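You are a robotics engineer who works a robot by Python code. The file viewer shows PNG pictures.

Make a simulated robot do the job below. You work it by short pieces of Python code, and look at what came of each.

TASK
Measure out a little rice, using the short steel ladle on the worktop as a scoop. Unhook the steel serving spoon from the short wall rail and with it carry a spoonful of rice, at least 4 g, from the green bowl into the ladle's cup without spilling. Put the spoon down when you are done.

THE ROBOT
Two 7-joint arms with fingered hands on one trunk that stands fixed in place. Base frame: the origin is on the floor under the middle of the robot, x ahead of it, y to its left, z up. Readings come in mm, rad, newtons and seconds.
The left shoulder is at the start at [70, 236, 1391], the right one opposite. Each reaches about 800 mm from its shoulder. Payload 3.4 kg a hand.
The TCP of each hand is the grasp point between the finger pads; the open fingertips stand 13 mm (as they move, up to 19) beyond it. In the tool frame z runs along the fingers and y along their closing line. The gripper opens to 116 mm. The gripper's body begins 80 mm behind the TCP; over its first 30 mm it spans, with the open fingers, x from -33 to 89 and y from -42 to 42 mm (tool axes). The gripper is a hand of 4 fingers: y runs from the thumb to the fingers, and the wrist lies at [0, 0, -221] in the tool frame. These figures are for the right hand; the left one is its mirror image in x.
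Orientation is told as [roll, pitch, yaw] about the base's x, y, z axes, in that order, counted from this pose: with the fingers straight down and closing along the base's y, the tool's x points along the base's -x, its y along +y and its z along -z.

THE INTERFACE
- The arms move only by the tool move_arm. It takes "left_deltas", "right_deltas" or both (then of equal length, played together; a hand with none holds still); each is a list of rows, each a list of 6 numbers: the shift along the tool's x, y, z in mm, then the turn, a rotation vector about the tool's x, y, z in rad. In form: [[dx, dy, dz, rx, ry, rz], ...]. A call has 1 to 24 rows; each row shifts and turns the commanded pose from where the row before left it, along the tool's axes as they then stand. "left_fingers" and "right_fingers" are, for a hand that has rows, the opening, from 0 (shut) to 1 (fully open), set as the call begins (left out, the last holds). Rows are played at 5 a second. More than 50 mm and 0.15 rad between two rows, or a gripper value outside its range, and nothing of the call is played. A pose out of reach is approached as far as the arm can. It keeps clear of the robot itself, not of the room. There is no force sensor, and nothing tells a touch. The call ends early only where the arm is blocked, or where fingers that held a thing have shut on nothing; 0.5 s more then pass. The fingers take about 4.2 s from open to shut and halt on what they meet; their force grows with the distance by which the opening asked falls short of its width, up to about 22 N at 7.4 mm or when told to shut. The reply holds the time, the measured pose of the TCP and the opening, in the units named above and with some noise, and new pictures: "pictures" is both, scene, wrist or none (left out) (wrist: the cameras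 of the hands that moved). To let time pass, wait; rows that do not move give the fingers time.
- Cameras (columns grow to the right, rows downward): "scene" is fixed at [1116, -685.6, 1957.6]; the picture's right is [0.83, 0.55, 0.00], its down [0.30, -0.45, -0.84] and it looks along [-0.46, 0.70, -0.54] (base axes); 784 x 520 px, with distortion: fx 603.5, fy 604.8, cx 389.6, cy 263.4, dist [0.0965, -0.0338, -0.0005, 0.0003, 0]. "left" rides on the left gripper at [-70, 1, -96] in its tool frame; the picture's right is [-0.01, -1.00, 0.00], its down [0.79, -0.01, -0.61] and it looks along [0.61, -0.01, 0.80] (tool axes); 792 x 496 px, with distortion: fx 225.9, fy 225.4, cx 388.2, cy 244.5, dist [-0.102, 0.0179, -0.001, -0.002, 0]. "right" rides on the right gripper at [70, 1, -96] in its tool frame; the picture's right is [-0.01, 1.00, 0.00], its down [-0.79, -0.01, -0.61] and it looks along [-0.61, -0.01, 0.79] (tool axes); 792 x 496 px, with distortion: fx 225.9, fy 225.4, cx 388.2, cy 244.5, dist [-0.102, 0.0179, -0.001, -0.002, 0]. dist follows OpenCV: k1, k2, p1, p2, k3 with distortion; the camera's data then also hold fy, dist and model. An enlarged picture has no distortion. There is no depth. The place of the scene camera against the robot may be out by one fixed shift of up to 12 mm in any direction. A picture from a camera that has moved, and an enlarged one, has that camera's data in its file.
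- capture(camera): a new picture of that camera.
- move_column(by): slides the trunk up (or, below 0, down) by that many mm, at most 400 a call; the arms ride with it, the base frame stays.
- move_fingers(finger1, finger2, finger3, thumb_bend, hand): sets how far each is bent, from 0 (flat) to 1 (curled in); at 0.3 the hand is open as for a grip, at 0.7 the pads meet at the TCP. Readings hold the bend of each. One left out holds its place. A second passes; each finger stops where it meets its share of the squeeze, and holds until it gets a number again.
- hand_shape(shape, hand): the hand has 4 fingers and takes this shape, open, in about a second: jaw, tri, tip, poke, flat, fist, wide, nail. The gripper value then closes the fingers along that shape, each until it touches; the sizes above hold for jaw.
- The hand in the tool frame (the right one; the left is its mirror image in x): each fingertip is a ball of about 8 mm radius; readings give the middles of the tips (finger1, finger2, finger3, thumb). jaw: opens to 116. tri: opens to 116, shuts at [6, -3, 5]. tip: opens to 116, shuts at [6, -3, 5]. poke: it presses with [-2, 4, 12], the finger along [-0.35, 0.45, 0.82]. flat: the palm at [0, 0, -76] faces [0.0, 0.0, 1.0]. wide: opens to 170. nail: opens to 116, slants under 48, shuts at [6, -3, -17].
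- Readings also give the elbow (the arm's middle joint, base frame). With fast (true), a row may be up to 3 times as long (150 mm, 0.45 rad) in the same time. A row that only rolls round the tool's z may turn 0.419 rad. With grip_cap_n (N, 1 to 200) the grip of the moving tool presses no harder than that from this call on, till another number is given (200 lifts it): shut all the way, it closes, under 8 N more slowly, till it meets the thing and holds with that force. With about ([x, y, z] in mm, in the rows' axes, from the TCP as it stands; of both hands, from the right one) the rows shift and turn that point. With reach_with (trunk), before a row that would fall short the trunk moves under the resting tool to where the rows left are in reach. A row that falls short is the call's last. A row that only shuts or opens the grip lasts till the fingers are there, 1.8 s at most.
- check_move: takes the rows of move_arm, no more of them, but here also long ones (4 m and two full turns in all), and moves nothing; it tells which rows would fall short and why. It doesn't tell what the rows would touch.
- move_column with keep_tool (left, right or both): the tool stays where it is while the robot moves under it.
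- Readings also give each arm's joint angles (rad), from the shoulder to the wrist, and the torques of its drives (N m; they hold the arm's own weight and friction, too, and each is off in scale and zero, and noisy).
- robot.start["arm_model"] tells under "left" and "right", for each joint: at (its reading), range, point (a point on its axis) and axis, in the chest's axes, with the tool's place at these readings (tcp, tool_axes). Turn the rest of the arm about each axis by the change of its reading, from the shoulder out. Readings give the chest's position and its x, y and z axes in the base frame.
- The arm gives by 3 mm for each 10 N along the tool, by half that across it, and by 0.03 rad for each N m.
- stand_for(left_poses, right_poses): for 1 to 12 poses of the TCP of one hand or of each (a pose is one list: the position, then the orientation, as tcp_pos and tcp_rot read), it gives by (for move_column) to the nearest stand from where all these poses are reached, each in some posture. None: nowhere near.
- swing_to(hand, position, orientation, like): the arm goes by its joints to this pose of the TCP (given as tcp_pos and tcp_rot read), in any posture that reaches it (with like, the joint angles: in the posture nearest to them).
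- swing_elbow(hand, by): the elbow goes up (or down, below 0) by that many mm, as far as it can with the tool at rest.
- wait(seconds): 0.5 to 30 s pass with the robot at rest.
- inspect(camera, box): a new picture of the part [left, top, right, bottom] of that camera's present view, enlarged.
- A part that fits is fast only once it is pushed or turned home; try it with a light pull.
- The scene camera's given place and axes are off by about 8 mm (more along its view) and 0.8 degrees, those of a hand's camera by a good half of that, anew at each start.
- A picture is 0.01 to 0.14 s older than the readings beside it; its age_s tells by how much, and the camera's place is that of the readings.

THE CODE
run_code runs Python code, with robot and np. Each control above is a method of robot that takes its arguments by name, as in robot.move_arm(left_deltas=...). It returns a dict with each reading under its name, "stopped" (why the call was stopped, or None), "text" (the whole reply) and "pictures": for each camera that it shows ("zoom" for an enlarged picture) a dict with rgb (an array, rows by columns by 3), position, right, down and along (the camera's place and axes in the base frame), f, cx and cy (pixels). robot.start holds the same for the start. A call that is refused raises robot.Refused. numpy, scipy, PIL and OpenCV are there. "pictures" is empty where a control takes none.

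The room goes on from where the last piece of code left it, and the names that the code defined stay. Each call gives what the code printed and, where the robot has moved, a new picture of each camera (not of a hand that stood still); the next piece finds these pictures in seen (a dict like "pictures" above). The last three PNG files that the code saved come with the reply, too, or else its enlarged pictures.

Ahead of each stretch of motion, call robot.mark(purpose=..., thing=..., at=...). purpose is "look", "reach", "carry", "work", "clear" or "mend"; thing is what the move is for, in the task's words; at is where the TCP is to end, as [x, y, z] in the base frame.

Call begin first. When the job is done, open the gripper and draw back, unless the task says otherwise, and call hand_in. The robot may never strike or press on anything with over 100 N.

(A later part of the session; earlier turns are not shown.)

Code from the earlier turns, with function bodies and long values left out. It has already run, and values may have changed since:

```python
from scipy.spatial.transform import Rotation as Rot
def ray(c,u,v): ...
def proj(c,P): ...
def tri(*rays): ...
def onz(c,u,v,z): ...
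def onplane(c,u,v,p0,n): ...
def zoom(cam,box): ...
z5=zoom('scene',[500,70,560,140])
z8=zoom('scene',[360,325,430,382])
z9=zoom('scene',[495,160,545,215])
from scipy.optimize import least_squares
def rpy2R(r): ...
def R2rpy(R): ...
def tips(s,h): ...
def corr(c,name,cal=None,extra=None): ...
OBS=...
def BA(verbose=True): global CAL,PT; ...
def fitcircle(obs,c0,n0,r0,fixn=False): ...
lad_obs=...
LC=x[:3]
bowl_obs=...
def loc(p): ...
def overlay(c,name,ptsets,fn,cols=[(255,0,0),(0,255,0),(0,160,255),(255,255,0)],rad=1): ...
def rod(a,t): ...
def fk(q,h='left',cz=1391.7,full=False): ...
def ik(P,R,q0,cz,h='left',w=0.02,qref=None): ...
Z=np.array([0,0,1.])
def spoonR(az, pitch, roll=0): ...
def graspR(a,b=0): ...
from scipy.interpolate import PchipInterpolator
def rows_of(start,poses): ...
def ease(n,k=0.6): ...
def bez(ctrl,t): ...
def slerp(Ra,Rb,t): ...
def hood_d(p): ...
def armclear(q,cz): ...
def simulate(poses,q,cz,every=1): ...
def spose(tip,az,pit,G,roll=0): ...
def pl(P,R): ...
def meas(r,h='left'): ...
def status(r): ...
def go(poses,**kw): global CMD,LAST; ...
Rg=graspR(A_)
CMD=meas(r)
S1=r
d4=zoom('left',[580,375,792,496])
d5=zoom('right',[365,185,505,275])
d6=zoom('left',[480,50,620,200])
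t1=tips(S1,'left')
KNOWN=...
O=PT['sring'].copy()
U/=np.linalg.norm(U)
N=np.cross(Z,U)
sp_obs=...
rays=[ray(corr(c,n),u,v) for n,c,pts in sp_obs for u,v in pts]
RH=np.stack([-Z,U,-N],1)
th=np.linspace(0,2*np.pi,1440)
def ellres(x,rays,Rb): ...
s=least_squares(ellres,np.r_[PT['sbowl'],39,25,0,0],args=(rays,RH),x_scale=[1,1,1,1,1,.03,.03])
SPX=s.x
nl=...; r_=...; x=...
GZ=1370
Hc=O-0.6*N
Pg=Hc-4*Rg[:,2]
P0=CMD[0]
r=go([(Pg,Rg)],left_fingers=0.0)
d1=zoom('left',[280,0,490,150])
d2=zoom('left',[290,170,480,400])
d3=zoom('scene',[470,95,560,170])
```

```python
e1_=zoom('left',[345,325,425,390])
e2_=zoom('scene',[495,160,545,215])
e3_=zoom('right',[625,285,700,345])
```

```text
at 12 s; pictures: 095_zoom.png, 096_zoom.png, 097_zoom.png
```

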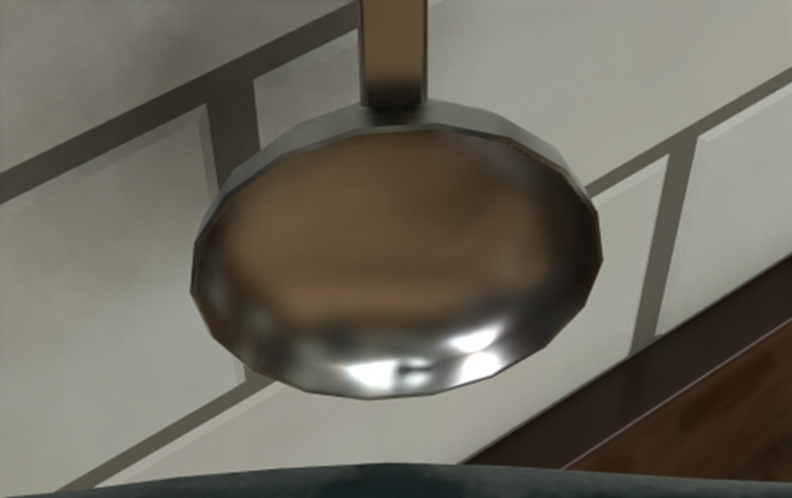

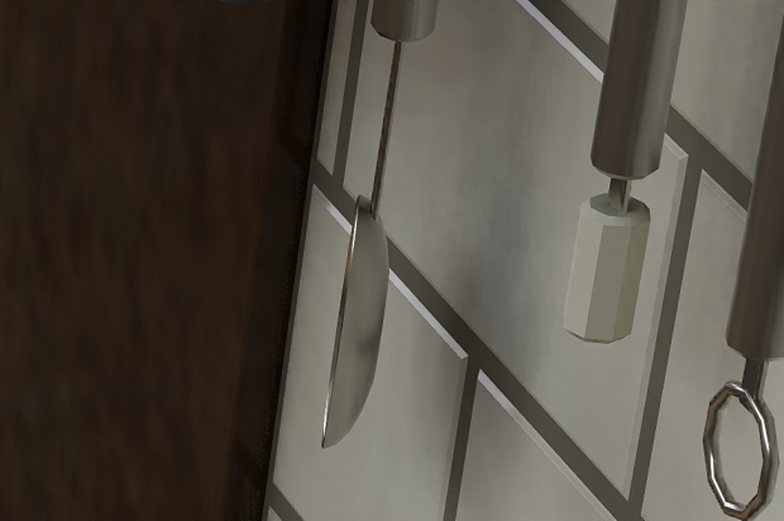

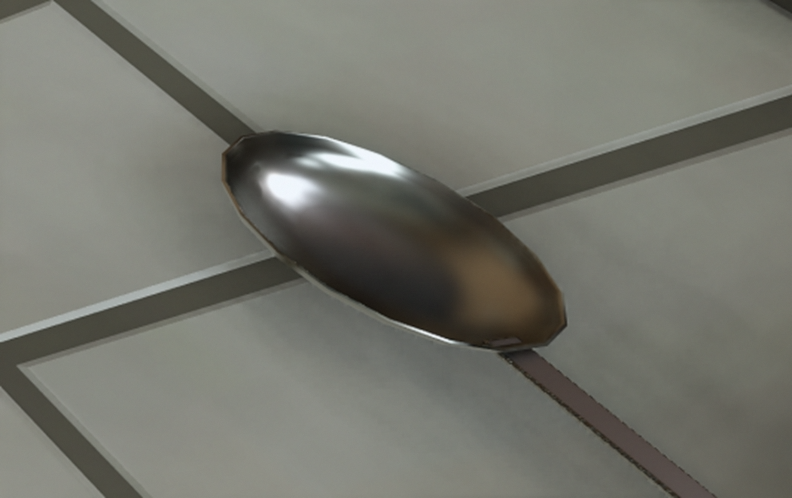

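```python
sp2=[('left',e1_,[(372,126),(420,124),(467,128),(511,140),(550,159),(580,186),(599,221),(603,259),(588,300),(555,340),(504,372),(440,393),(372,400),(306,390),(251,365),(212,329),(191,288),(192,246),(210,208),(240,176),(279,152),(324,135)]),
('scene',e2_,[(359,196),(341,310),(323,447)]),
('right',e3_,[(222,152),(240,135),(275,130),(327,139),(390,159),(455,192),(512,233),(551,280),(567,320),(550,345),(505,353),(440,342),(370,317),(305,282),(255,236),(226,190)])]
rays=[ray(corr(c,n),u,v) for n,c,pts in sp2 for u,v in pts]
Pm,Rm=meas(r);Rb=Rm@np.diag([1,-1,-1.])
s=least_squares(ellres,np.r_[SPX[:5],0.03,0],args=(rays,Rb),x_scale=[1,1,1,1,1,.03,.03]);print(s.x[:5],np.degrees(s.x[5:]),s.fun.round(1))
CT=Rm.T@(s.x[:3]-Pm);RT=Rm.T@Rb@Rot.from_rotvec([s.x[5],s.x[6],0]).as_matrix()
print('spoon bowl centre in tool',CT,'\n',RT)
Rsp=Rm@RT;Csp=s.x[:3]
for uv in [(366,197),(380,220),(387,250),(386,300),(380,350),(371,390),(355,420),(333,446)]:
    print(Rsp.T@(onplane(corr(e2_,'scene'),*uv,Csp,Rsp[:,1])-Csp))
ring=tri(ray(corr(d1,'left'),382,288),ray(corr(d3,'scene'),487,140));print('ring',loc(ring[0]),ring[1],Rm.T@(ring[0]-Pm))
ht=tri(ray(corr(d1,'left'),457,55),ray(corr(d3,'scene'),452,91));print('hooktip',loc(ht[0]),ht[1])
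```

```text
[ 634.701  708.739 1235.334   38.022   26.734] [-3.614  0.594] [-0.1 -0.3 -0.3 -0.4 -0.4 -0.5 -0.5 -0.3 -0.2  0.   0.  -0.  -0.  -0.3 -0.6 -0.8 -0.4  0.   0.3  0.4  0.3  0.1 -0.1  0.3  1.3 -0.5  0.   0.1 -0.2  0.3  0.5
  0.5 -0.1  0.2 -0.  -0.1  0.1  0.8  1.5  0.4 -0.8]
spoon bowl centre in tool [136.167   0.458   0.477] 
 [[ 1.    -0.     0.01 ]
 [ 0.    -0.998 -0.063]
 [ 0.01   0.063 -0.998]]
[-36.023   0.     -1.885]
[-29.586   0.     -6.465]
[-20.818   0.     -9.448]
[ -5.707   0.    -11.049]
[  9.717  -0.    -11.314]
[ 22.309   0.    -10.386]
[32.129  0.    -7.162]
[40.969  0.    -2.12 ]
ring [  -0.3   -0.2 1445. ] [0.3, 0.3] [-73.531   2.449   5.264]
hooktip [  -0.3  -15.8 1463. ] [0.8, 0.8]
at 12 s; pictures: none, as the robot has not moved
```

```python
LC=np.array([667.2,34.2,939.5]);BC=np.array([536.8,281.5,959.8])
def tool_of(pt,Rs,local=(0,0,0)):
    C=np.array(pt,float)-Rs@np.array(local,float);R=Rs@RT.T;return C-R@CT,R
def spoon_of(P,R): return P+R@CT,R@RT
def hd(az): return np.array([np.cos(np.radians(az)),np.sin(np.radians(az)),0])
def tiltR(az,down,t): return Rot.from_rotvec(np.cross(Z,hd(down))*np.radians(t)).as_matrix()@spoonR(az,0)
TIP=(38,0,0)
unhook=[(CMD[0]+n*N+z*Z,CMD[1]) for n,z in [(0,3),(-2,7),(-6,9.5),(-11,13.5),(-16,18),(-22,21),(-32,22),(-46,22)]]
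for dz in (0,-60):
  for az,dn in [(280,250),(285,250),(285,255),(290,250),(290,260),(295,255)]:
    pp=[unhook[4],unhook[-1],(unhook[-1][0]-100*N-50*Z,CMD[1])]
    rest=[tool_of([537,300,1000],spoonR(az,45),TIP),tool_of([537,282,912],spoonR(az,45),TIP),tool_of([545,245,925],spoonR(az,20),TIP),tool_of([537,282,985],spoonR(az,0)),
      tool_of(LC-hd(250)*75+45*Z,spoonR(az,0)),tool_of(LC-hd(250)*75-8*Z,spoonR(az,0))]+[tool_of(LC+hd(250)*18-12*Z,tiltR(az,dn,t),(34,-11,0)) for t in (0,25,45,60)]
    pp+=[(p-dz*Z,r_) for p,r_ in rest]
    print(dz,az,dn,[int(np.linalg.norm(p-221*r_[:,2]-[70,236,1242])) for p,r_ in pp[6:]],robot.check_move(left_deltas=rows_of(CMD,pp))['text'].split('\nleft fingertips')[0])
```

```text
0 280 250 [467, 586, 592, 568, 545, 547, 560] left hand would fall short: row 8, 9 (row 8: the arm is stretched; short by 7.0 mm and 0.0 rad; another posture of the arm reaches the last pose; with reach_with the robot looks for a place from which the rows are in reach)
0 285 250 [455, 575, 581, 554, 533, 536, 549] every row is in reach
0 285 255 [455, 575, 581, 554, 542, 552, 571] every row is in reach
0 290 250 [443, 564, 570, 541, 521, 525, 540] every row is in reach
0 290 260 [443, 564, 570, 541, 539, 558, 583] left hand would fall short: row 13 (row 13: joint 2 at its end (1 is at the shoulder); short by 6.0 mm and 0.035 rad; the last pose is in reach with the trunk moved by -50.0 mm; with reach_with the robot looks for a place from which the rows are in reach)
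0 295 255 [431, 553, 559, 528, 519, 533, 554] every row is in reach
-60 280 250 [466, 585, 586, 561, 543, 544, 555] left hand would fall short: row 8, 9 (row 8: the arm is stretched; short by 6.0 mm and 0.0 rad; another posture of the arm reaches the last pose; with reach_with the robot looks for a place from which the rows are in reach)
-60 285 250 [454, 574, 574, 547, 530, 532, 544] every row is in reach
-60 285 255 [454, 574, 574, 547, 539, 550, 566] every row is in reach
-60 290 250 [442, 563, 563, 534, 517, 521, 534] every row is in reach
-60 290 260 [442, 563, 563, 534, 536, 556, 579] every row is in reach
-60 295 255 [430, 552, 553, 520, 515, 528, 547] every row is in reach
at 12 s; pictures: scene
```

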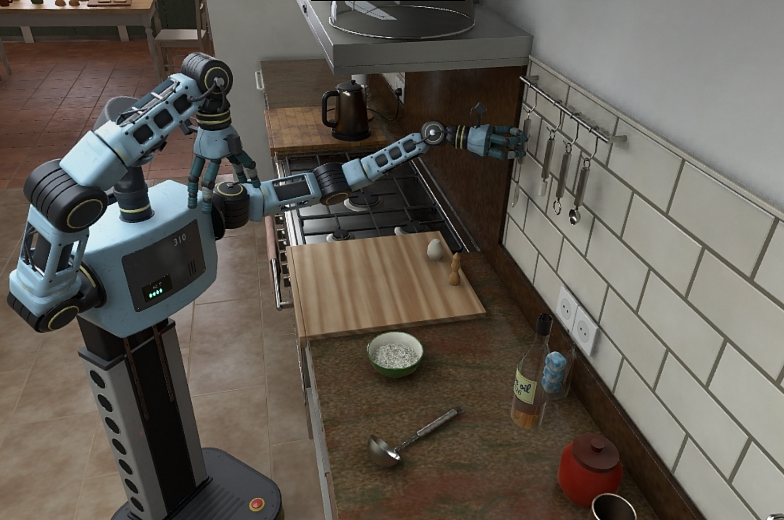

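```python
robot.mark(purpose='work',thing='steel serving spoon (unhook from the short wall rail)',at=unhook[-1][0].round().tolist())
r=go(unhook)
d3=zoom('scene',[460,70,570,215])
e1b=zoom('left',[345,325,425,390])
```

```text
t 14.2 stop None tcp [ 602.5  676.  1393.6] err [-1.1 -2.   1.6] [-0.001  0.005  0.001] gap 12.4
 q [1.206, 1.332, -0.515, 1.166, -1.892, 0.593, -1.646] tau [8.31, 5.05, 5.03, 2.78, 0.05, -0.94, 0.02] elbow [150.2, 499.5, 1237.3] chest [1.4, 1.8, 1242.0]
at 14 s; pictures: scene, left, 112_zoom.png, 113_zoom.png
```

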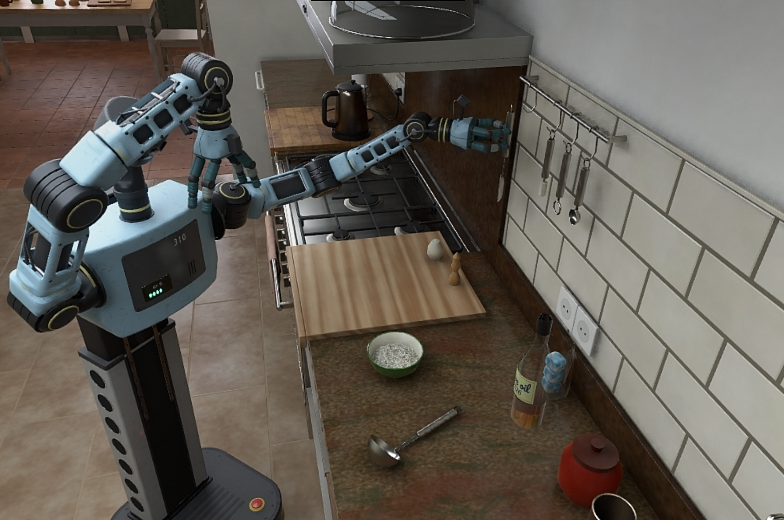

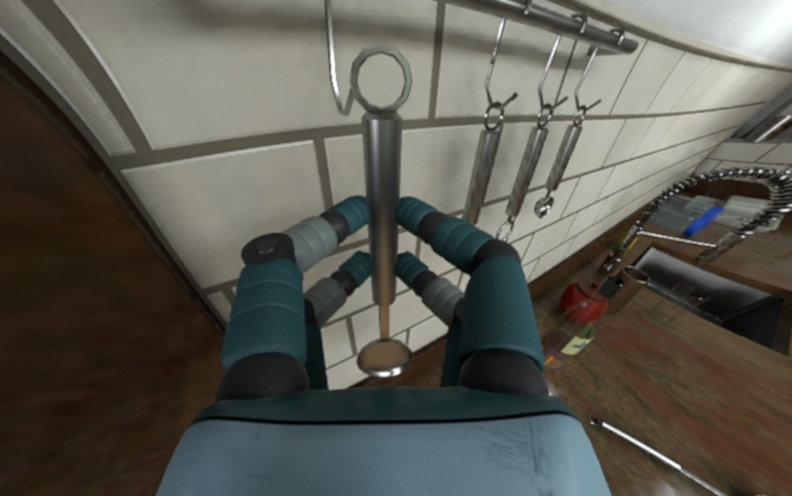

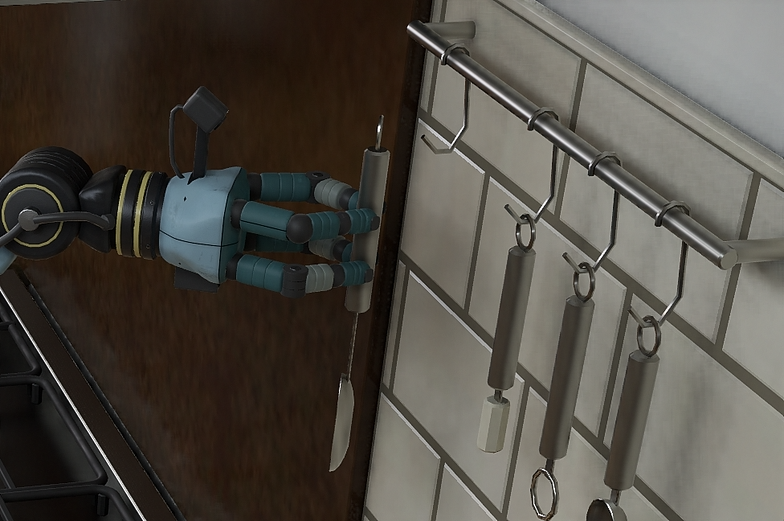

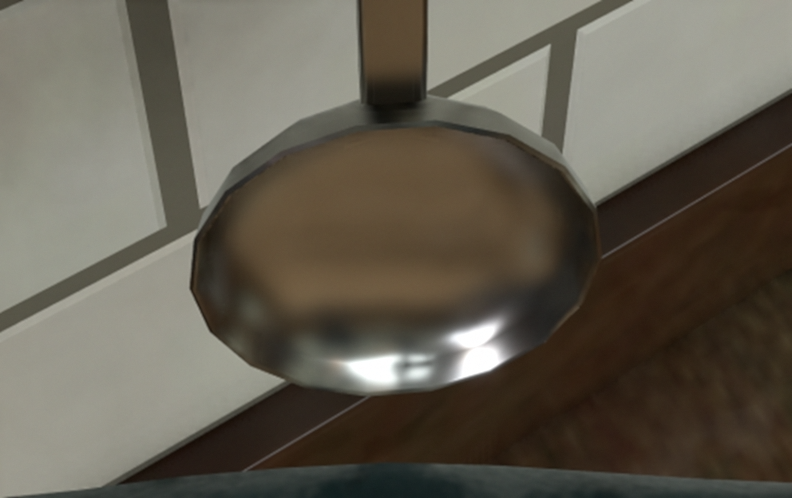

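```python
AZ=290
C0,Rs_=spoon_of(*CMD);tip0=C0+Rs_@np.array(TIP)
Rs1=spoonR(AZ,48);tip1=np.r_[(BC-30*hd(AZ))[:2],968]
P1,R1=tool_of(tip1,Rs1,TIP)
carry=[(bez([CMD[0],CMD[0]-90*N-30*Z+[20,-40,0],P1+[10,50,110],P1],t),slerp(CMD[1],R1,t)) for t in ease(20,.6)]
rw=np.array(rows_of(CMD,carry));print(np.linalg.norm(rw[:,:3],axis=1).max(),np.linalg.norm(rw[:,3:],axis=1).max())
q=simulate(carry,np.array(r['left_joint angles']),1242,2)
print([ (spoon_of(*p)[0]).round().tolist() for p in carry[::3]])
print(robot.check_move(left_deltas=rw.tolist())['text'])
rings=[np.array([[BC[0]+rr*np.cos(t),BC[1]+rr*np.sin(t),zz] for t in np.linspace(0,6.283,150)]) for rr,zz in [(69.5,959.8),(60,931),(48,915),(32,900)]]
overlay(z8,'scene',rings,'o1.png');overlay(d5,'right',rings,'o2.png')
```

```text
29.51066040295797 0.11014072609310588
0 [ 600.  670. 1390.] [ 1.18  1.35 -0.53  1.21 -2.    0.59 -1.49] err 0.000 elbow [ 148.  500. 1236.] reach 507 hood 63
2 [ 590.  648. 1380.] [ 1.11  1.42 -0.55  1.42 -2.31  0.69 -1.04] err 0.000 elbow [ 131.  505. 1239.] reach 476 hood 80
4 [ 576.  618. 1362.] [ 1.07  1.44 -0.56  1.62 -2.55  0.93 -0.69] err 0.000 elbow [ 126.  506. 1239.] reach 441 hood 106
6 [ 560.  583. 1333.] [ 1.07  1.38 -0.58  1.78 -2.7   1.27 -0.48] err 0.000 elbow [ 141.  502. 1231.] reach 409 hood 138
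8 [ 541.  547. 1296.] [ 1.09  1.25 -0.62  1.87 -2.83  1.62 -0.33] err 0.000 elbow [ 170.  491. 1215.] reach 391 hood 175
10 [ 524.  512. 1252.] [ 1.19  1.15 -0.81  1.88 -2.86  1.91 -0.15] err 0.000 elbow [ 199.  478. 1212.] reach 387 hood 213
11 [ 516.  495. 1229.] [ 1.28  1.11 -0.95  1.86 -2.82  2.01 -0.02] err 0.020 elbow [ 211.  472. 1217.] reach 391 hood 222
12 [ 509.  480. 1207.] [ 1.65  1.12 -1.45  1.83 -2.57  2.01  0.24] err 0.053 elbow [ 214.  470. 1258.] reach 398 hood 198
13 [ 503.  467. 1185.] [ 1.97  1.05 -1.88  1.79 -2.31  2.01  0.48] err 0.010 elbow [ 221.  459. 1297.] reach 407 hood 159
14 [ 498.  455. 1165.] [ 2.03  0.97 -2.01  1.74 -2.16  2.01  0.61] err 0.000 elbow [ 233.  448. 1310.] reach 416 hood 148
16 [ 491.  436. 1130.] [ 2.    0.87 -2.07  1.64 -1.98  2.01  0.77] err 0.000 elbow [ 253.  430. 1311.] reach 437 hood 152
18 [ 488.  424. 1105.] [ 1.94  0.82 -2.06  1.54 -1.88  2.01  0.86] err 0.000 elbow [ 267.  418. 1304.] reach 454 hood 164
19 [ 487.  420. 1097.] [ 1.92  0.8  -2.05  1.51 -1.85  2.01  0.88] err 0.000 elbow [ 271.  415. 1301.] reach 460 hood 169
[[600.0, 669.0, 1253.0], [579.0, 619.0, 1237.0], [553.0, 551.0, 1201.0], [529.0, 476.0, 1149.0], [515.0, 411.0, 1090.0], [513.0, 364.0, 1038.0], [516.0, 338.0, 1003.0]]
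every row is in reach
left fingertips at the last pose, as now bent (base frame): [[468.0, 431.0, 1107.0], [476.0, 406.0, 1080.0], [500.0, 414.0, 1081.0], [492.0, 437.0, 1110.0]]
at 14 s; pictures: scene, o1.png, o2.png
```

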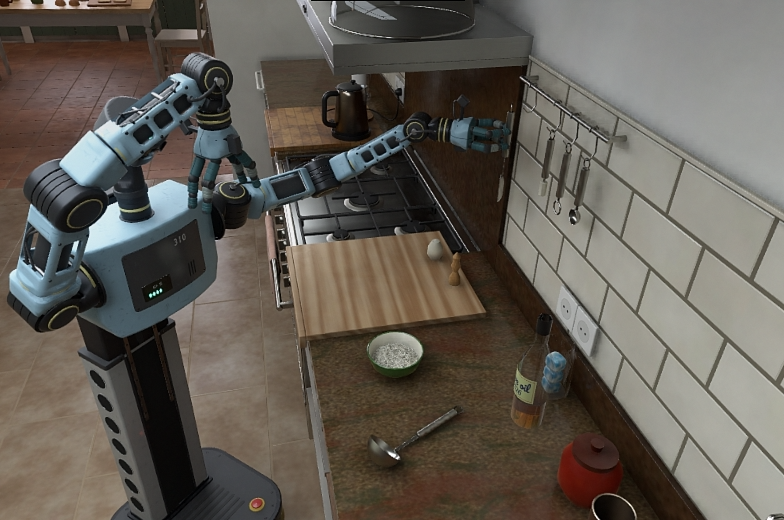

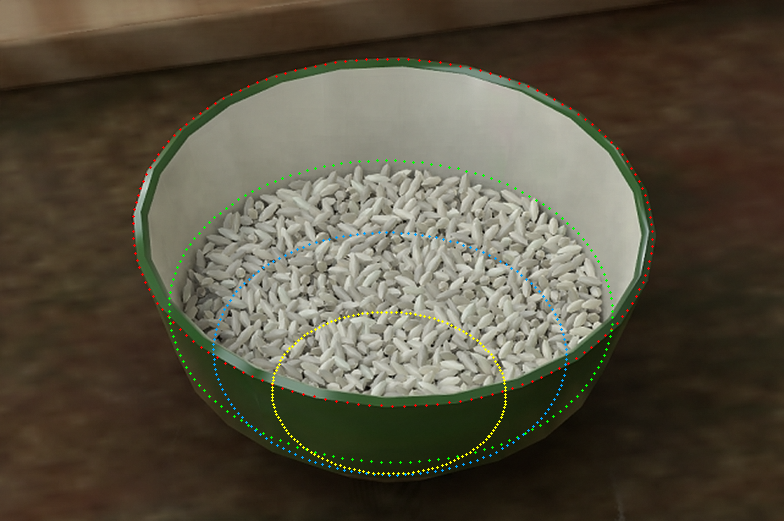

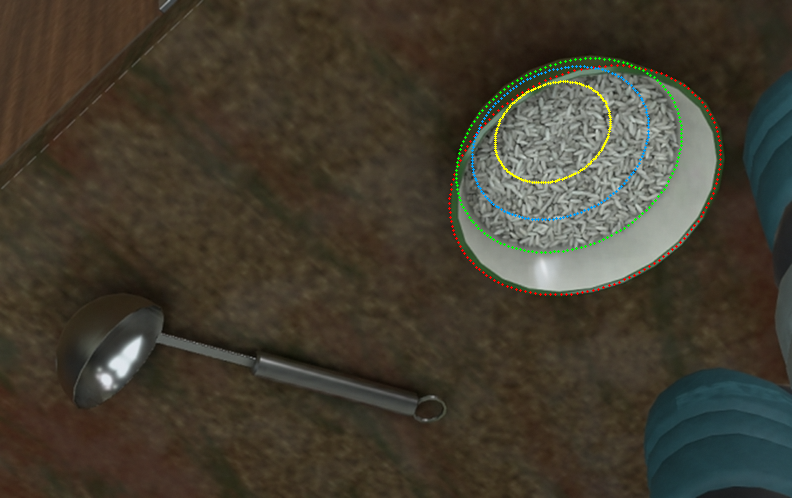

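```python
AZ=265
Rs1=spoonR(AZ,48);tip1=np.r_[(BC-28*hd(AZ))[:2],962]
P1,R1=tool_of(tip1,Rs1,TIP)
carry=[(bez([CMD[0],CMD[0]-70*N-60*Z+[25,-40,0],P1+[10,60,100],P1],t),slerp(CMD[1],R1,t)) for t in ease(18,.6)]
rw=np.array(rows_of(CMD,carry));print(np.linalg.norm(rw[:,:3],axis=1).max(),np.linalg.norm(rw[:,3:],axis=1).max())
q=simulate(carry,np.array(r['left_joint angles']),1242,3)
ck=robot.check_move(left_deltas=rw.tolist())['text'];print(ck)
if ck.startswith('every'):
    robot.mark(purpose='carry',thing='steel serving spoon to the green bowl',at=P1.round().tolist())
    r=go(carry)
    f1=zoom('left',[290,300,480,420])
    f2=zoom('scene',[345,290,455,385])
    f3=zoom('right',[435,180,530,250])
```

```text
30.902731133404348 0.09572998980822962
0 [ 602.  671. 1387.] [ 1.18  1.35 -0.53  1.2  -1.98  0.59 -1.51] err 0.000 elbow [ 149.  500. 1236.] reach 508 hood 64
3 [ 592.  633. 1356.] [ 1.07  1.44 -0.56  1.5  -2.39  0.76 -0.9 ] err 0.000 elbow [ 127.  505. 1238.] reach 462 hood 103
6 [ 579.  580. 1302.] [ 1.03  1.38 -0.6   1.74 -2.64  1.17 -0.51] err 0.000 elbow [ 140.  502. 1227.] reach 417 hood 160
9 [ 567.  522. 1232.] [ 1.04  1.18 -0.68  1.82 -2.8   1.61 -0.3 ] err 0.000 elbow [ 186.  482. 1199.] reach 399 hood 219
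12 [ 558.  472. 1163.] [ 1.07  0.97 -0.8   1.75 -2.86  1.91 -0.11] err 0.000 elbow [ 230.  451. 1177.] reach 414 hood 270
14 [ 554.  448. 1126.] [ 1.11  0.88 -0.9   1.67 -2.82  2.01  0.03] err 0.010 elbow [ 249.  434. 1173.] reach 431 hood 279
15 [ 552.  438. 1111.] [ 1.22  0.89 -1.07  1.62 -2.69  2.01  0.15] err 0.016 elbow [ 256.  432. 1188.] reach 440 hood 268
16 [ 551.  431. 1099.] [ 1.31  0.88 -1.2   1.58 -2.58  2.01  0.25] err 0.007 elbow [ 261.  430. 1201.] reach 447 hood 259
17 [ 550.  426. 1091.] [ 1.35  0.86 -1.27  1.55 -2.52  2.01  0.3 ] err 0.003 elbow [ 266.  427. 1207.] reach 453 hood 255
every row is in reach
left fingertips at the last pose, as now bent (base frame): [[538.0, 443.0, 1101.0], [535.0, 417.0, 1073.0], [560.0, 414.0, 1074.0], [562.0, 439.0, 1103.0]]
t 19.2 stop None tcp [ 550.7  426.8 1090.2] err [ 0.8  0.7 -0.6] [-0.001  0.003 -0.003] gap 12.9
 q [1.408, 0.881, -1.347, 1.571, -2.47, 1.998, 0.333] tau [12.91, 1.28, 5.74, 1.07, -0.73, 0.32, 0.01] elbow [265.0, 428.8, 1216.0] chest [3.9, 1.7, 1240.4]
at 19 s; pictures: scene, left, 119_zoom.png, 120_zoom.png, 121_zoom.png
```

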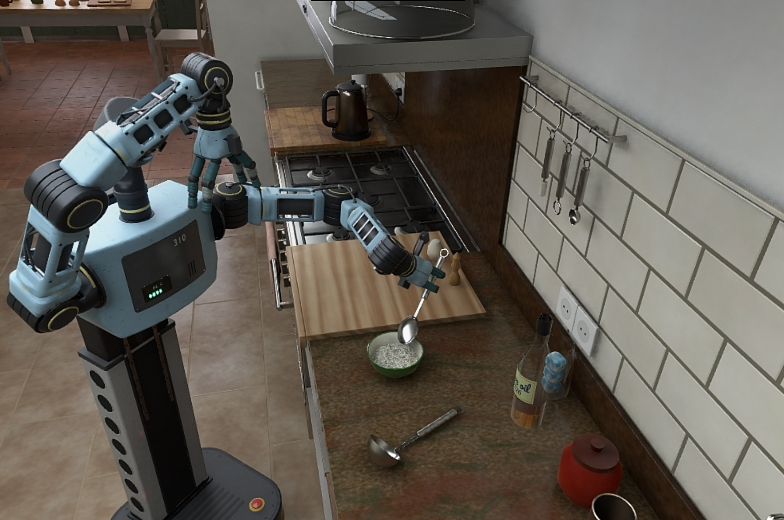

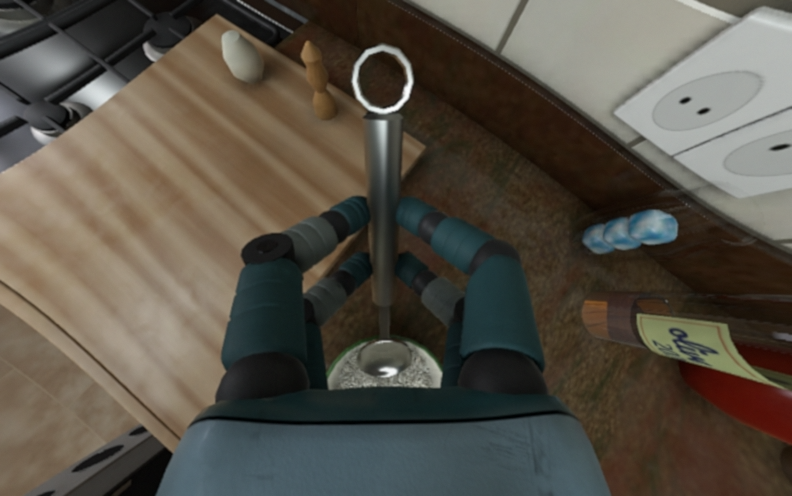

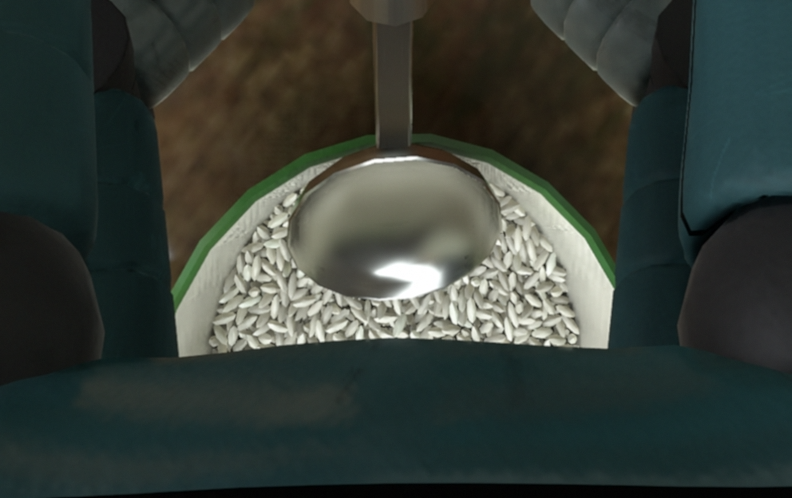

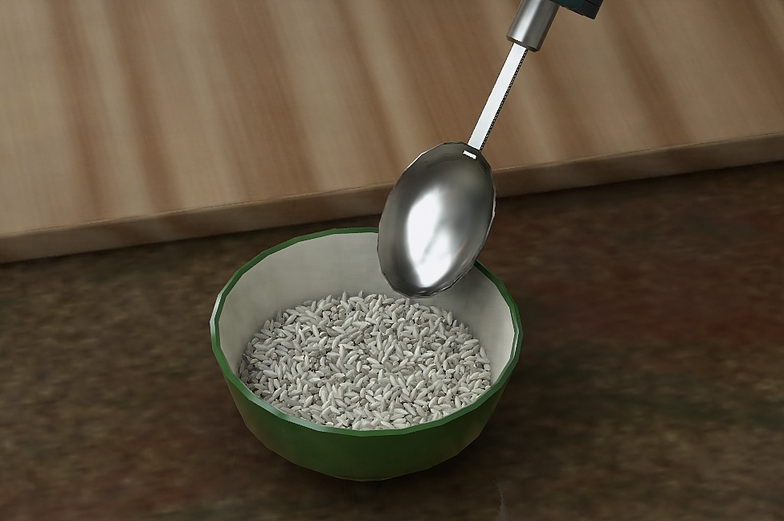

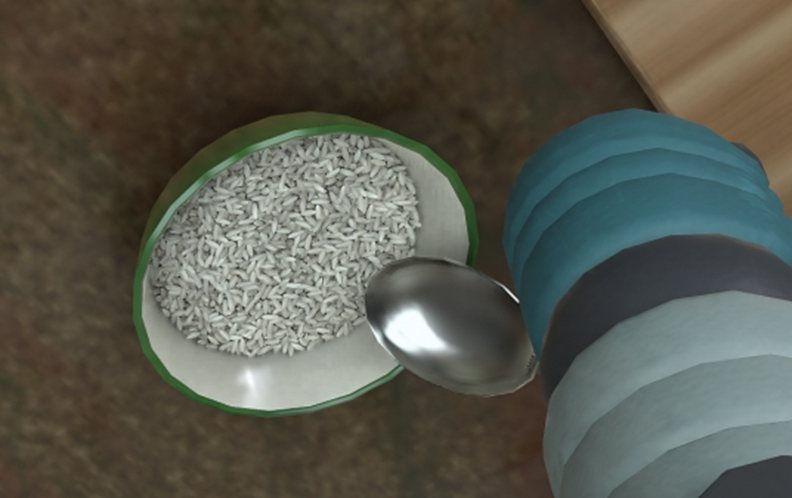

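```python
tt=np.linspace(0,2*np.pi,90)
RIM=np.stack([38*np.cos(tt),26.5*np.sin(tt),0*tt],1)
def sprim(P,R):
    C,Rs=spoon_of(P,R);return C+RIM@Rs.T
for c,n,fn in [(f1,'left','o1.png'),(f2,'scene','o2.png'),(f3,'right','o3.png')]: overlay(c,n,[sprim(*meas(r)),rings[0]],fn,cols=[(255,0,0),(255,255,0)])
SHELL=np.vstack([RIM*k+[0,0,-11.5*np.sqrt(1-k*k)] for k in (1,.95,.85,.7,.5,.25,0)]+[np.array([[-x,w,-7] for x in np.arange(36,88,1.5) for w in(-4,0,4)]),np.array([[-x,w,-15] for x in np.arange(86,200,2.) for w in(-5,0,5)])])
prof=np.array([[0,906],[25,906],[37,909],[46,916],[57,931],[63,947],[66,960],[69.5,960]])
profd=np.vstack([np.linspace(a,b,15) for a,b in zip(prof[:-1],prof[1:])])
def bowlclear(P,R):
    C,Rs=spoon_of(P,R);X=C+SHELL@Rs.T;rz=np.stack([np.linalg.norm(X[:,:2]-BC[:2],axis=1),X[:,2]],1)
    D=np.linalg.norm(rz[:,None]-profd[None],axis=2);i,j=np.unravel_index(D.argmin(),D.shape);return round(D.min(),1),profd[j].round()
keys=np.array([[-28,962,48],[-18,938,48],[-8,923,47],[4,916,42],[16,915,37],[26,917,32.5],[35,922,27.5],[41,931,22],[44,942,16],[44,956,9],[42,968,3.5],[40,976,0]])
for k in keys: print(k,*bowlclear(*tool_of(np.r_[(BC+k[0]*hd(AZ))[:2],k[1]],spoonR(AZ,k[2]),TIP)))
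```

```text
[-28. 962.  48.] 19.0 [ 66. 960.]
[-18. 938.  48.] 9.9 [ 66. 960.]
[ -8. 923.  47.] 9.2 [ 66. 960.]
[  4. 916.  42.] 7.1 [ 66. 960.]
[ 16. 915.  37.] 6.3 [ 66. 960.]
[ 26.  917.   32.5] 6.1 [ 66. 960.]
[ 35.  922.   27.5] 5.9 [ 66. 960.]
[ 41. 931.  22.] 6.1 [ 66. 960.]
[ 44. 942.  16.] 6.0 [ 66. 960.]
[ 44. 956.   9.] 6.3 [ 66. 960.]
[ 42.  968.    3.5] 7.6 [ 66. 960.]
[ 40. 976.   0.] 9.0 [ 67. 960.]
at 19 s; pictures: o1.png, o2.png, o3.png
```

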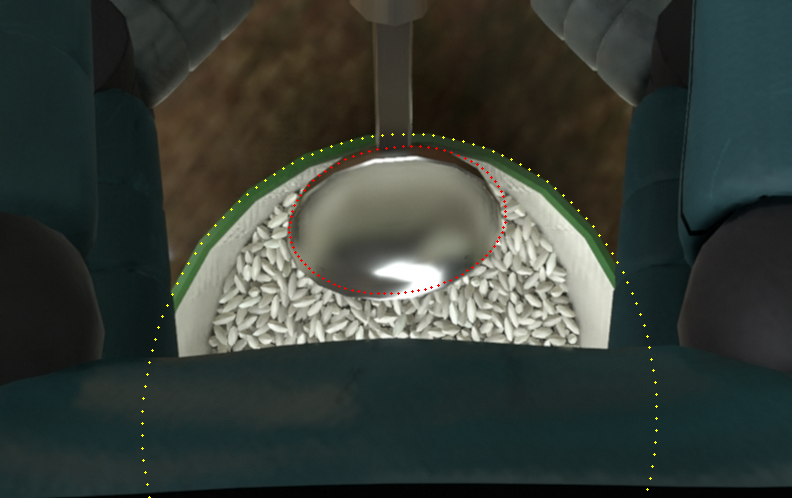

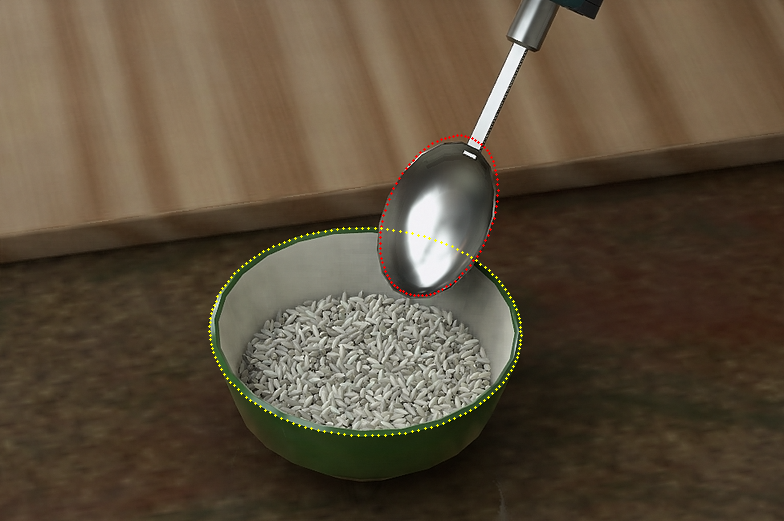

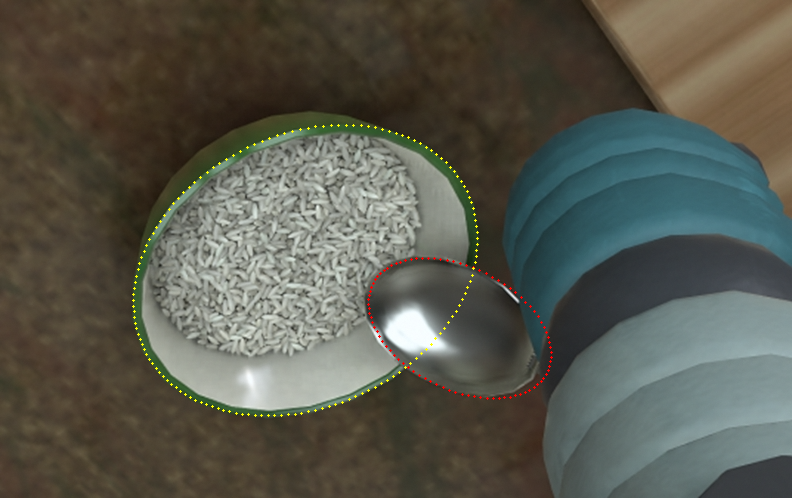

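```python
fi=PchipInterpolator(np.arange(len(keys)),keys)
scoop=[tool_of(np.r_[(BC+k[0]*hd(AZ))[:2],k[1]],spoonR(AZ,k[2]),TIP) for k in fi(np.r_[0.25,0.6,np.linspace(1,11,22)])]
ck=robot.check_move(left_deltas=rows_of(CMD,scoop))['text'];print(ck)
if ck.startswith('every'):
    robot.mark(purpose='work',thing='rice in the green bowl (scoop a spoonful)',at=scoop[-1][0].round().tolist())
    r=go(scoop)
    f1=zoom('left',[335,315,435,395])
    f2=zoom('scene',[360,315,440,382])
    f3=zoom('right',[440,185,510,250])
```

```text
every row is in reach
left fingertips at the last pose, as now bent (base frame): [[536.0, 435.0, 970.0], [533.0, 397.0, 970.0], [558.0, 394.0, 972.0], [561.0, 432.0, 973.0]]
t 24.4 stop None tcp [548.6 413.2 974. ] err [-0.4 -1.9 -1.1] [ 0.003  0.004 -0.003] gap 12.7
 q [1.279, 1.028, -1.276, 1.281, -1.728, 1.506, 0.14] tau [11.51, 2.68, 5.84, 0.85, 0.02, -0.07, 0.01] elbow [230.0, 455.8, 1201.7] chest [3.7, 2.3, 1242.1]
at 25 s; pictures: scene, left, 125_zoom.png, 126_zoom.png, 127_zoom.png
```

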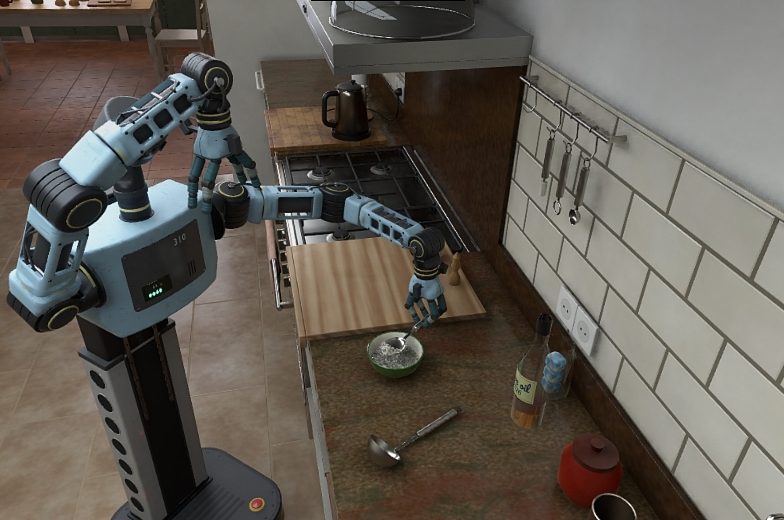

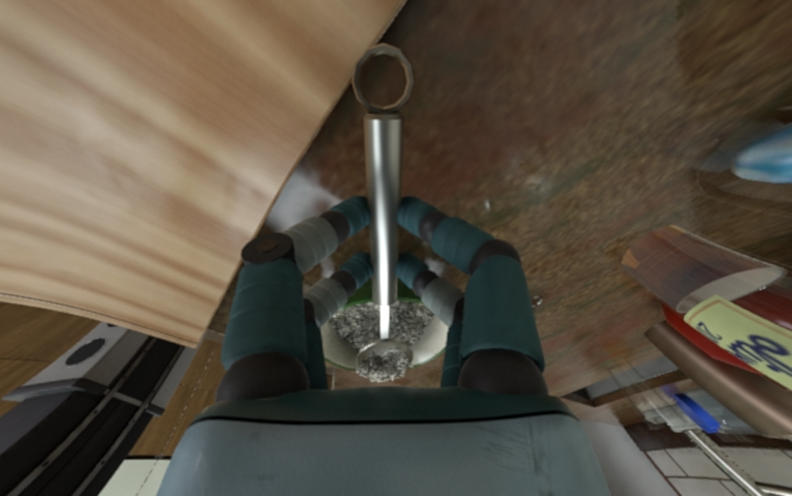

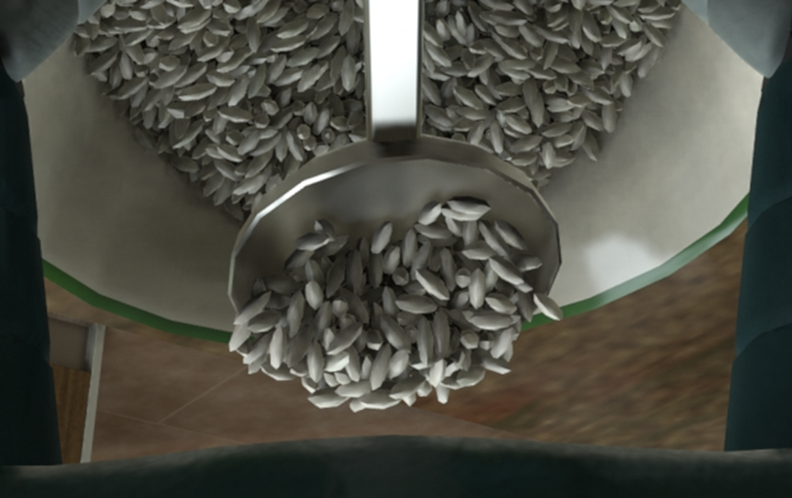

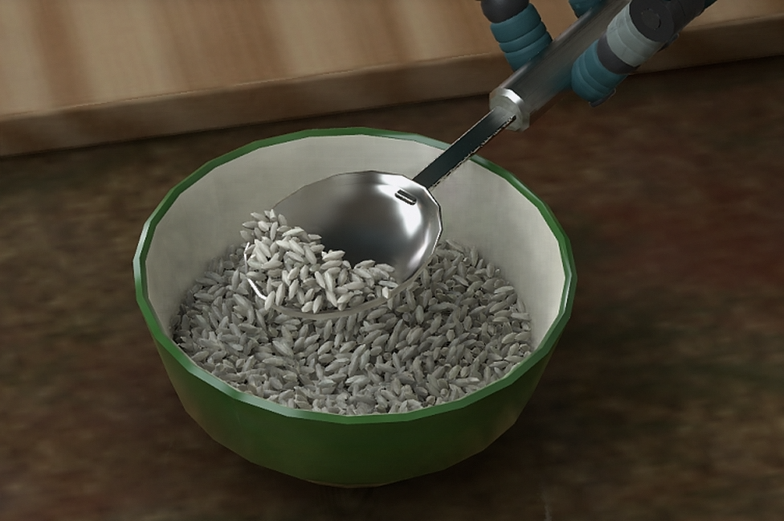

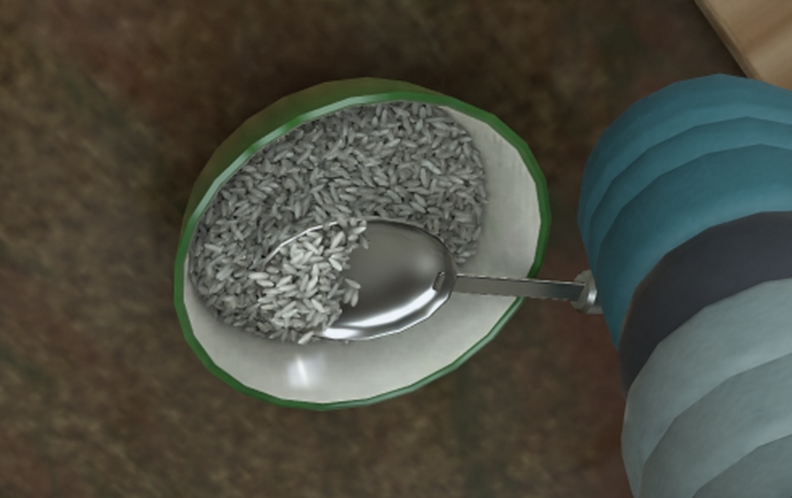

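```python
g1=zoom('left',[352,335,418,388])
g2=zoom('scene',[374,333,410,358])
g3=zoom('right',[452,208,490,237])
C,Rs=spoon_of(*meas(r))
grid=np.array([[x,y,0] for x in range(-30,41,10) for y in range(-20,21,10)])
for c,n,fn in [(g1,'left','o1.png'),(g2,'scene','o2.png'),(g3,'right','o3.png')]:
    overlay(c,n,[sprim(*meas(r)),C+grid@Rs.T],fn,cols=[(255,0,0),(0,255,0)],rad=2)
    cc=corr(c,n);print(n,c['f'],Rs.T@(cc['position']-C),'px/mm',c['f']/((C-cc['position'])@cc['along']))
```

```text
left 1923.6 [-210.806   -5.215   94.975] px/mm 9.406002819559683
scene 9737.9 [902.184 665.477 983.289] px/mm 6.590585552711607
right 2194.9 [ 256.522 -305.283  534.633] px/mm 3.532074116167818
at 25 s; pictures: o1.png, o2.png, o3.png
```

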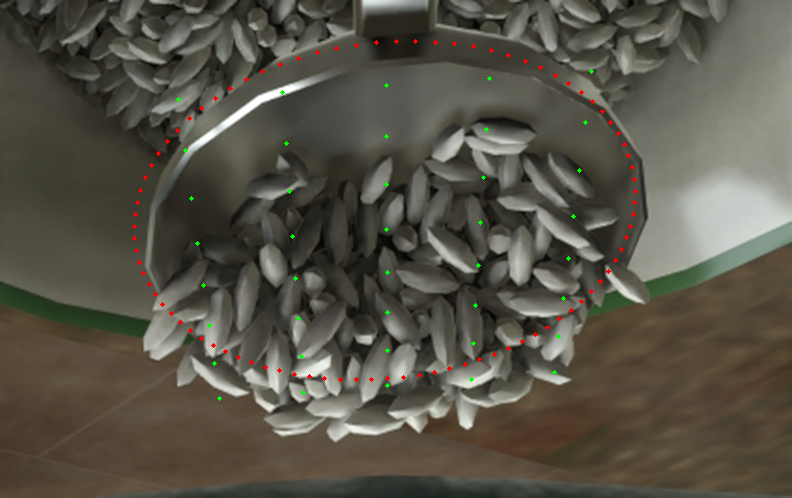

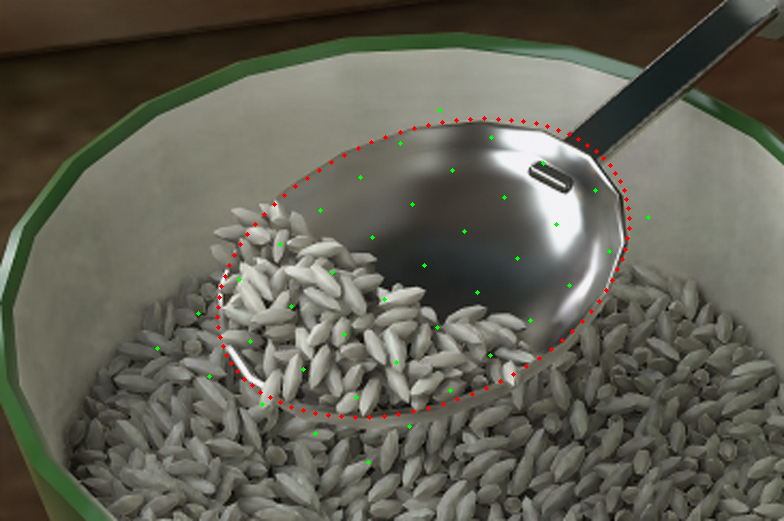

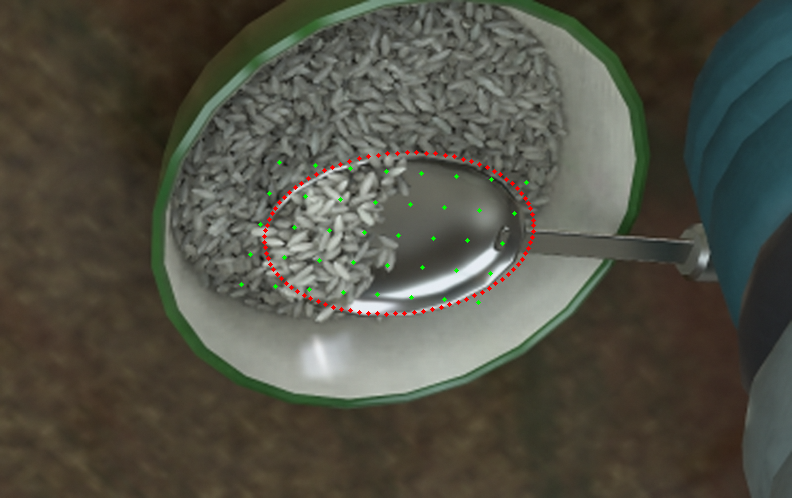

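```python
b2_obs=[('scene',f2,[(135,262),(147,222),(175,184),(220,156),(310,130),(365,128),(425,134),(480,153),(525,181),(558,215),(575,255),(573,297),(550,340),(505,382),(450,407),(385,421),(320,423),(255,409),(197,381),(157,345),(137,303)]),
('right',f3,[(175,280),(178,326),(198,366),(238,395),(290,409),(350,408),(415,394),(475,361),(522,315),(548,262),(550,210),(535,160),(500,122),(455,99),(402,93)])]
x,_,r_=fitcircle(b2_obs,BC,[0,0,1.],69,True);print(x,r_.round(1))
x0_,_,r_=fitcircle([bowl_obs[0],('right',d5,[(451,200),(456,235),(475,266),(510,287),(555,296),(605,290),(655,270),(695,235),(718,195),(722,150),(708,110),(675,80),(635,67)])],BC,[0,0,1.],69,True);print(x0_,r_.round(1))
overlay(f2,'scene',[rings[0]],'o1.png');overlay(f3,'right',[rings[0]],'o2.png');overlay(f1,'left',[rings[0]],'o3.png')
```

```text
[537.351 281.334 960.825  70.047   0.      0.   ] [-0.8 -0.7 -0.1 -0.7 -0.7 -0.8  0.1  0.  -0.1  0.3  0.1 -0.7 -1.6 -1.  -0.8 -0.2  0.8  1.   1.1  1.   0.1 -0.8  0.2  1.1  0.4 -0.6 -1.1  0.5  1.3  1.9  1.5
 -0.2 -0.3 -0.3  0.3  0.1]
[537.446 282.424 960.096  69.931   0.      0.   ] [ 0.2  0.4 -0.9 -0.4 -0.5 -0.9 -1.  -0.9 -0.8 -0.5  0.4  0.6  0.7  1.  -0.4 -0.6 -0.2 -0.7 -0.1  0.6  2.1  2.   1.5 -0.2 -0.6 -0.3  0.1]
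at 25 s; pictures: o1.png, o2.png, o3.png
```

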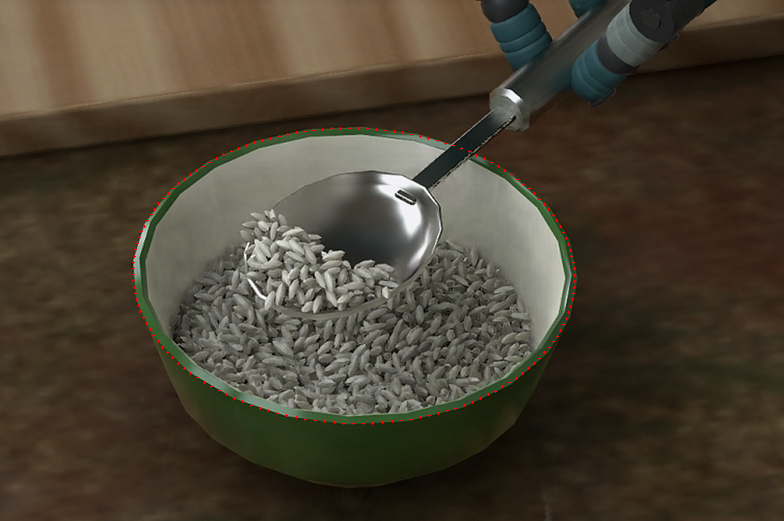

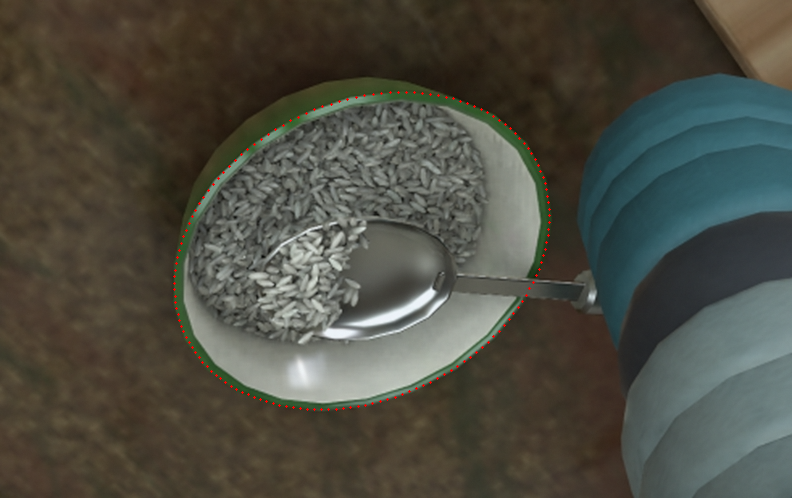

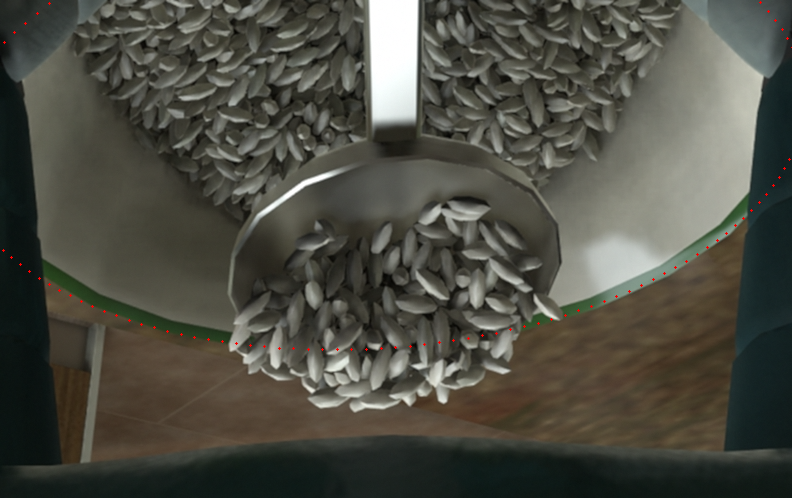

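```python
def kp(k): return tool_of(np.r_[(BC+k[0]*hd(AZ))[:2],k[1]],spoonR(AZ,k[2]),TIP)
def rimclear(P,R):
    C,Rs=spoon_of(P,R);X=C+SHELL@Rs.T;X=X[(X-BC)@hd(AZ)<0]
    rr=np.linalg.norm(X[:,:2]-BC[:2],axis=1);dr=np.maximum(0,np.maximum(66-rr,rr-69.5))
    if ((rr>66)&(X[:,2]<960)&(rr<72)).any(): return -1
    return np.hypot(dr,X[:,2]-960).min()
k2=[]
for xi,z in [(-14,931),(-4,919),(8,913.5),(20,912.5),(31,913.5),(40,917.5),(47,924),(52.5,932),(56,942),(57,954)]:
    p=next(p for p in np.arange(0,60,.25) if rimclear(*kp((xi,z,p)))>4)
    k2.append([xi,z,p]);print(k2[-1],bowlclear(*kp(k2[-1])))
for k in [(27,968,10),(10,955,25),(-5,942,38),(-14,931,46.5),(53,966,2.5),(46,977,-3)]: print(k,bowlclear(*kp(k)),rimclear(*kp(k)))
```

```text
[-14, 931, np.float64(42.75)] (np.float64(4.1), array([ 66., 960.]))
[-4, 919, np.float64(42.25)] (np.float64(4.3), array([ 66., 960.]))
[8, 913.5, np.float64(39.5)] (np.float64(4.1), array([ 66., 960.]))
[20, 912.5, np.float64(35.5)] (np.float64(4.2), array([ 66., 960.]))
[31, 913.5, np.float64(31.75)] (np.float64(4.4), array([ 66., 960.]))
[40, 917.5, np.float64(27.5)] (np.float64(4.2), array([ 66., 960.]))
[47, 924, np.float64(25.5)] (np.float64(3.9), array([ 50., 921.]))
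[52.5, 932, np.float64(21.75)] (np.float64(4.0), array([ 68., 960.]))
[56, 942, np.float64(17.25)] (np.float64(4.4), array([ 67., 960.]))
[57, 954, np.float64(11.5)] (np.float64(4.0), array([ 68., 960.]))
(27, 968, 10) (np.float64(17.0), array([ 66., 960.])) 17.011175348063315
(10, 955, 25) (np.float64(20.4), array([ 66., 960.])) 20.404503221905504
(-5, 942, 38) (np.float64(13.6), array([ 66., 960.])) 13.583637463338802
(-14, 931, 46.5) (np.float64(7.7), array([ 66., 960.])) 7.723372380436947
(53, 966, 2.5) (np.float64(4.1), array([ 70., 960.])) -1
(46, 977, -3) (np.float64(3.9), array([ 70., 960.])) 3.938622332536511
at 25 s; pictures: none, as the robot has not moved
```

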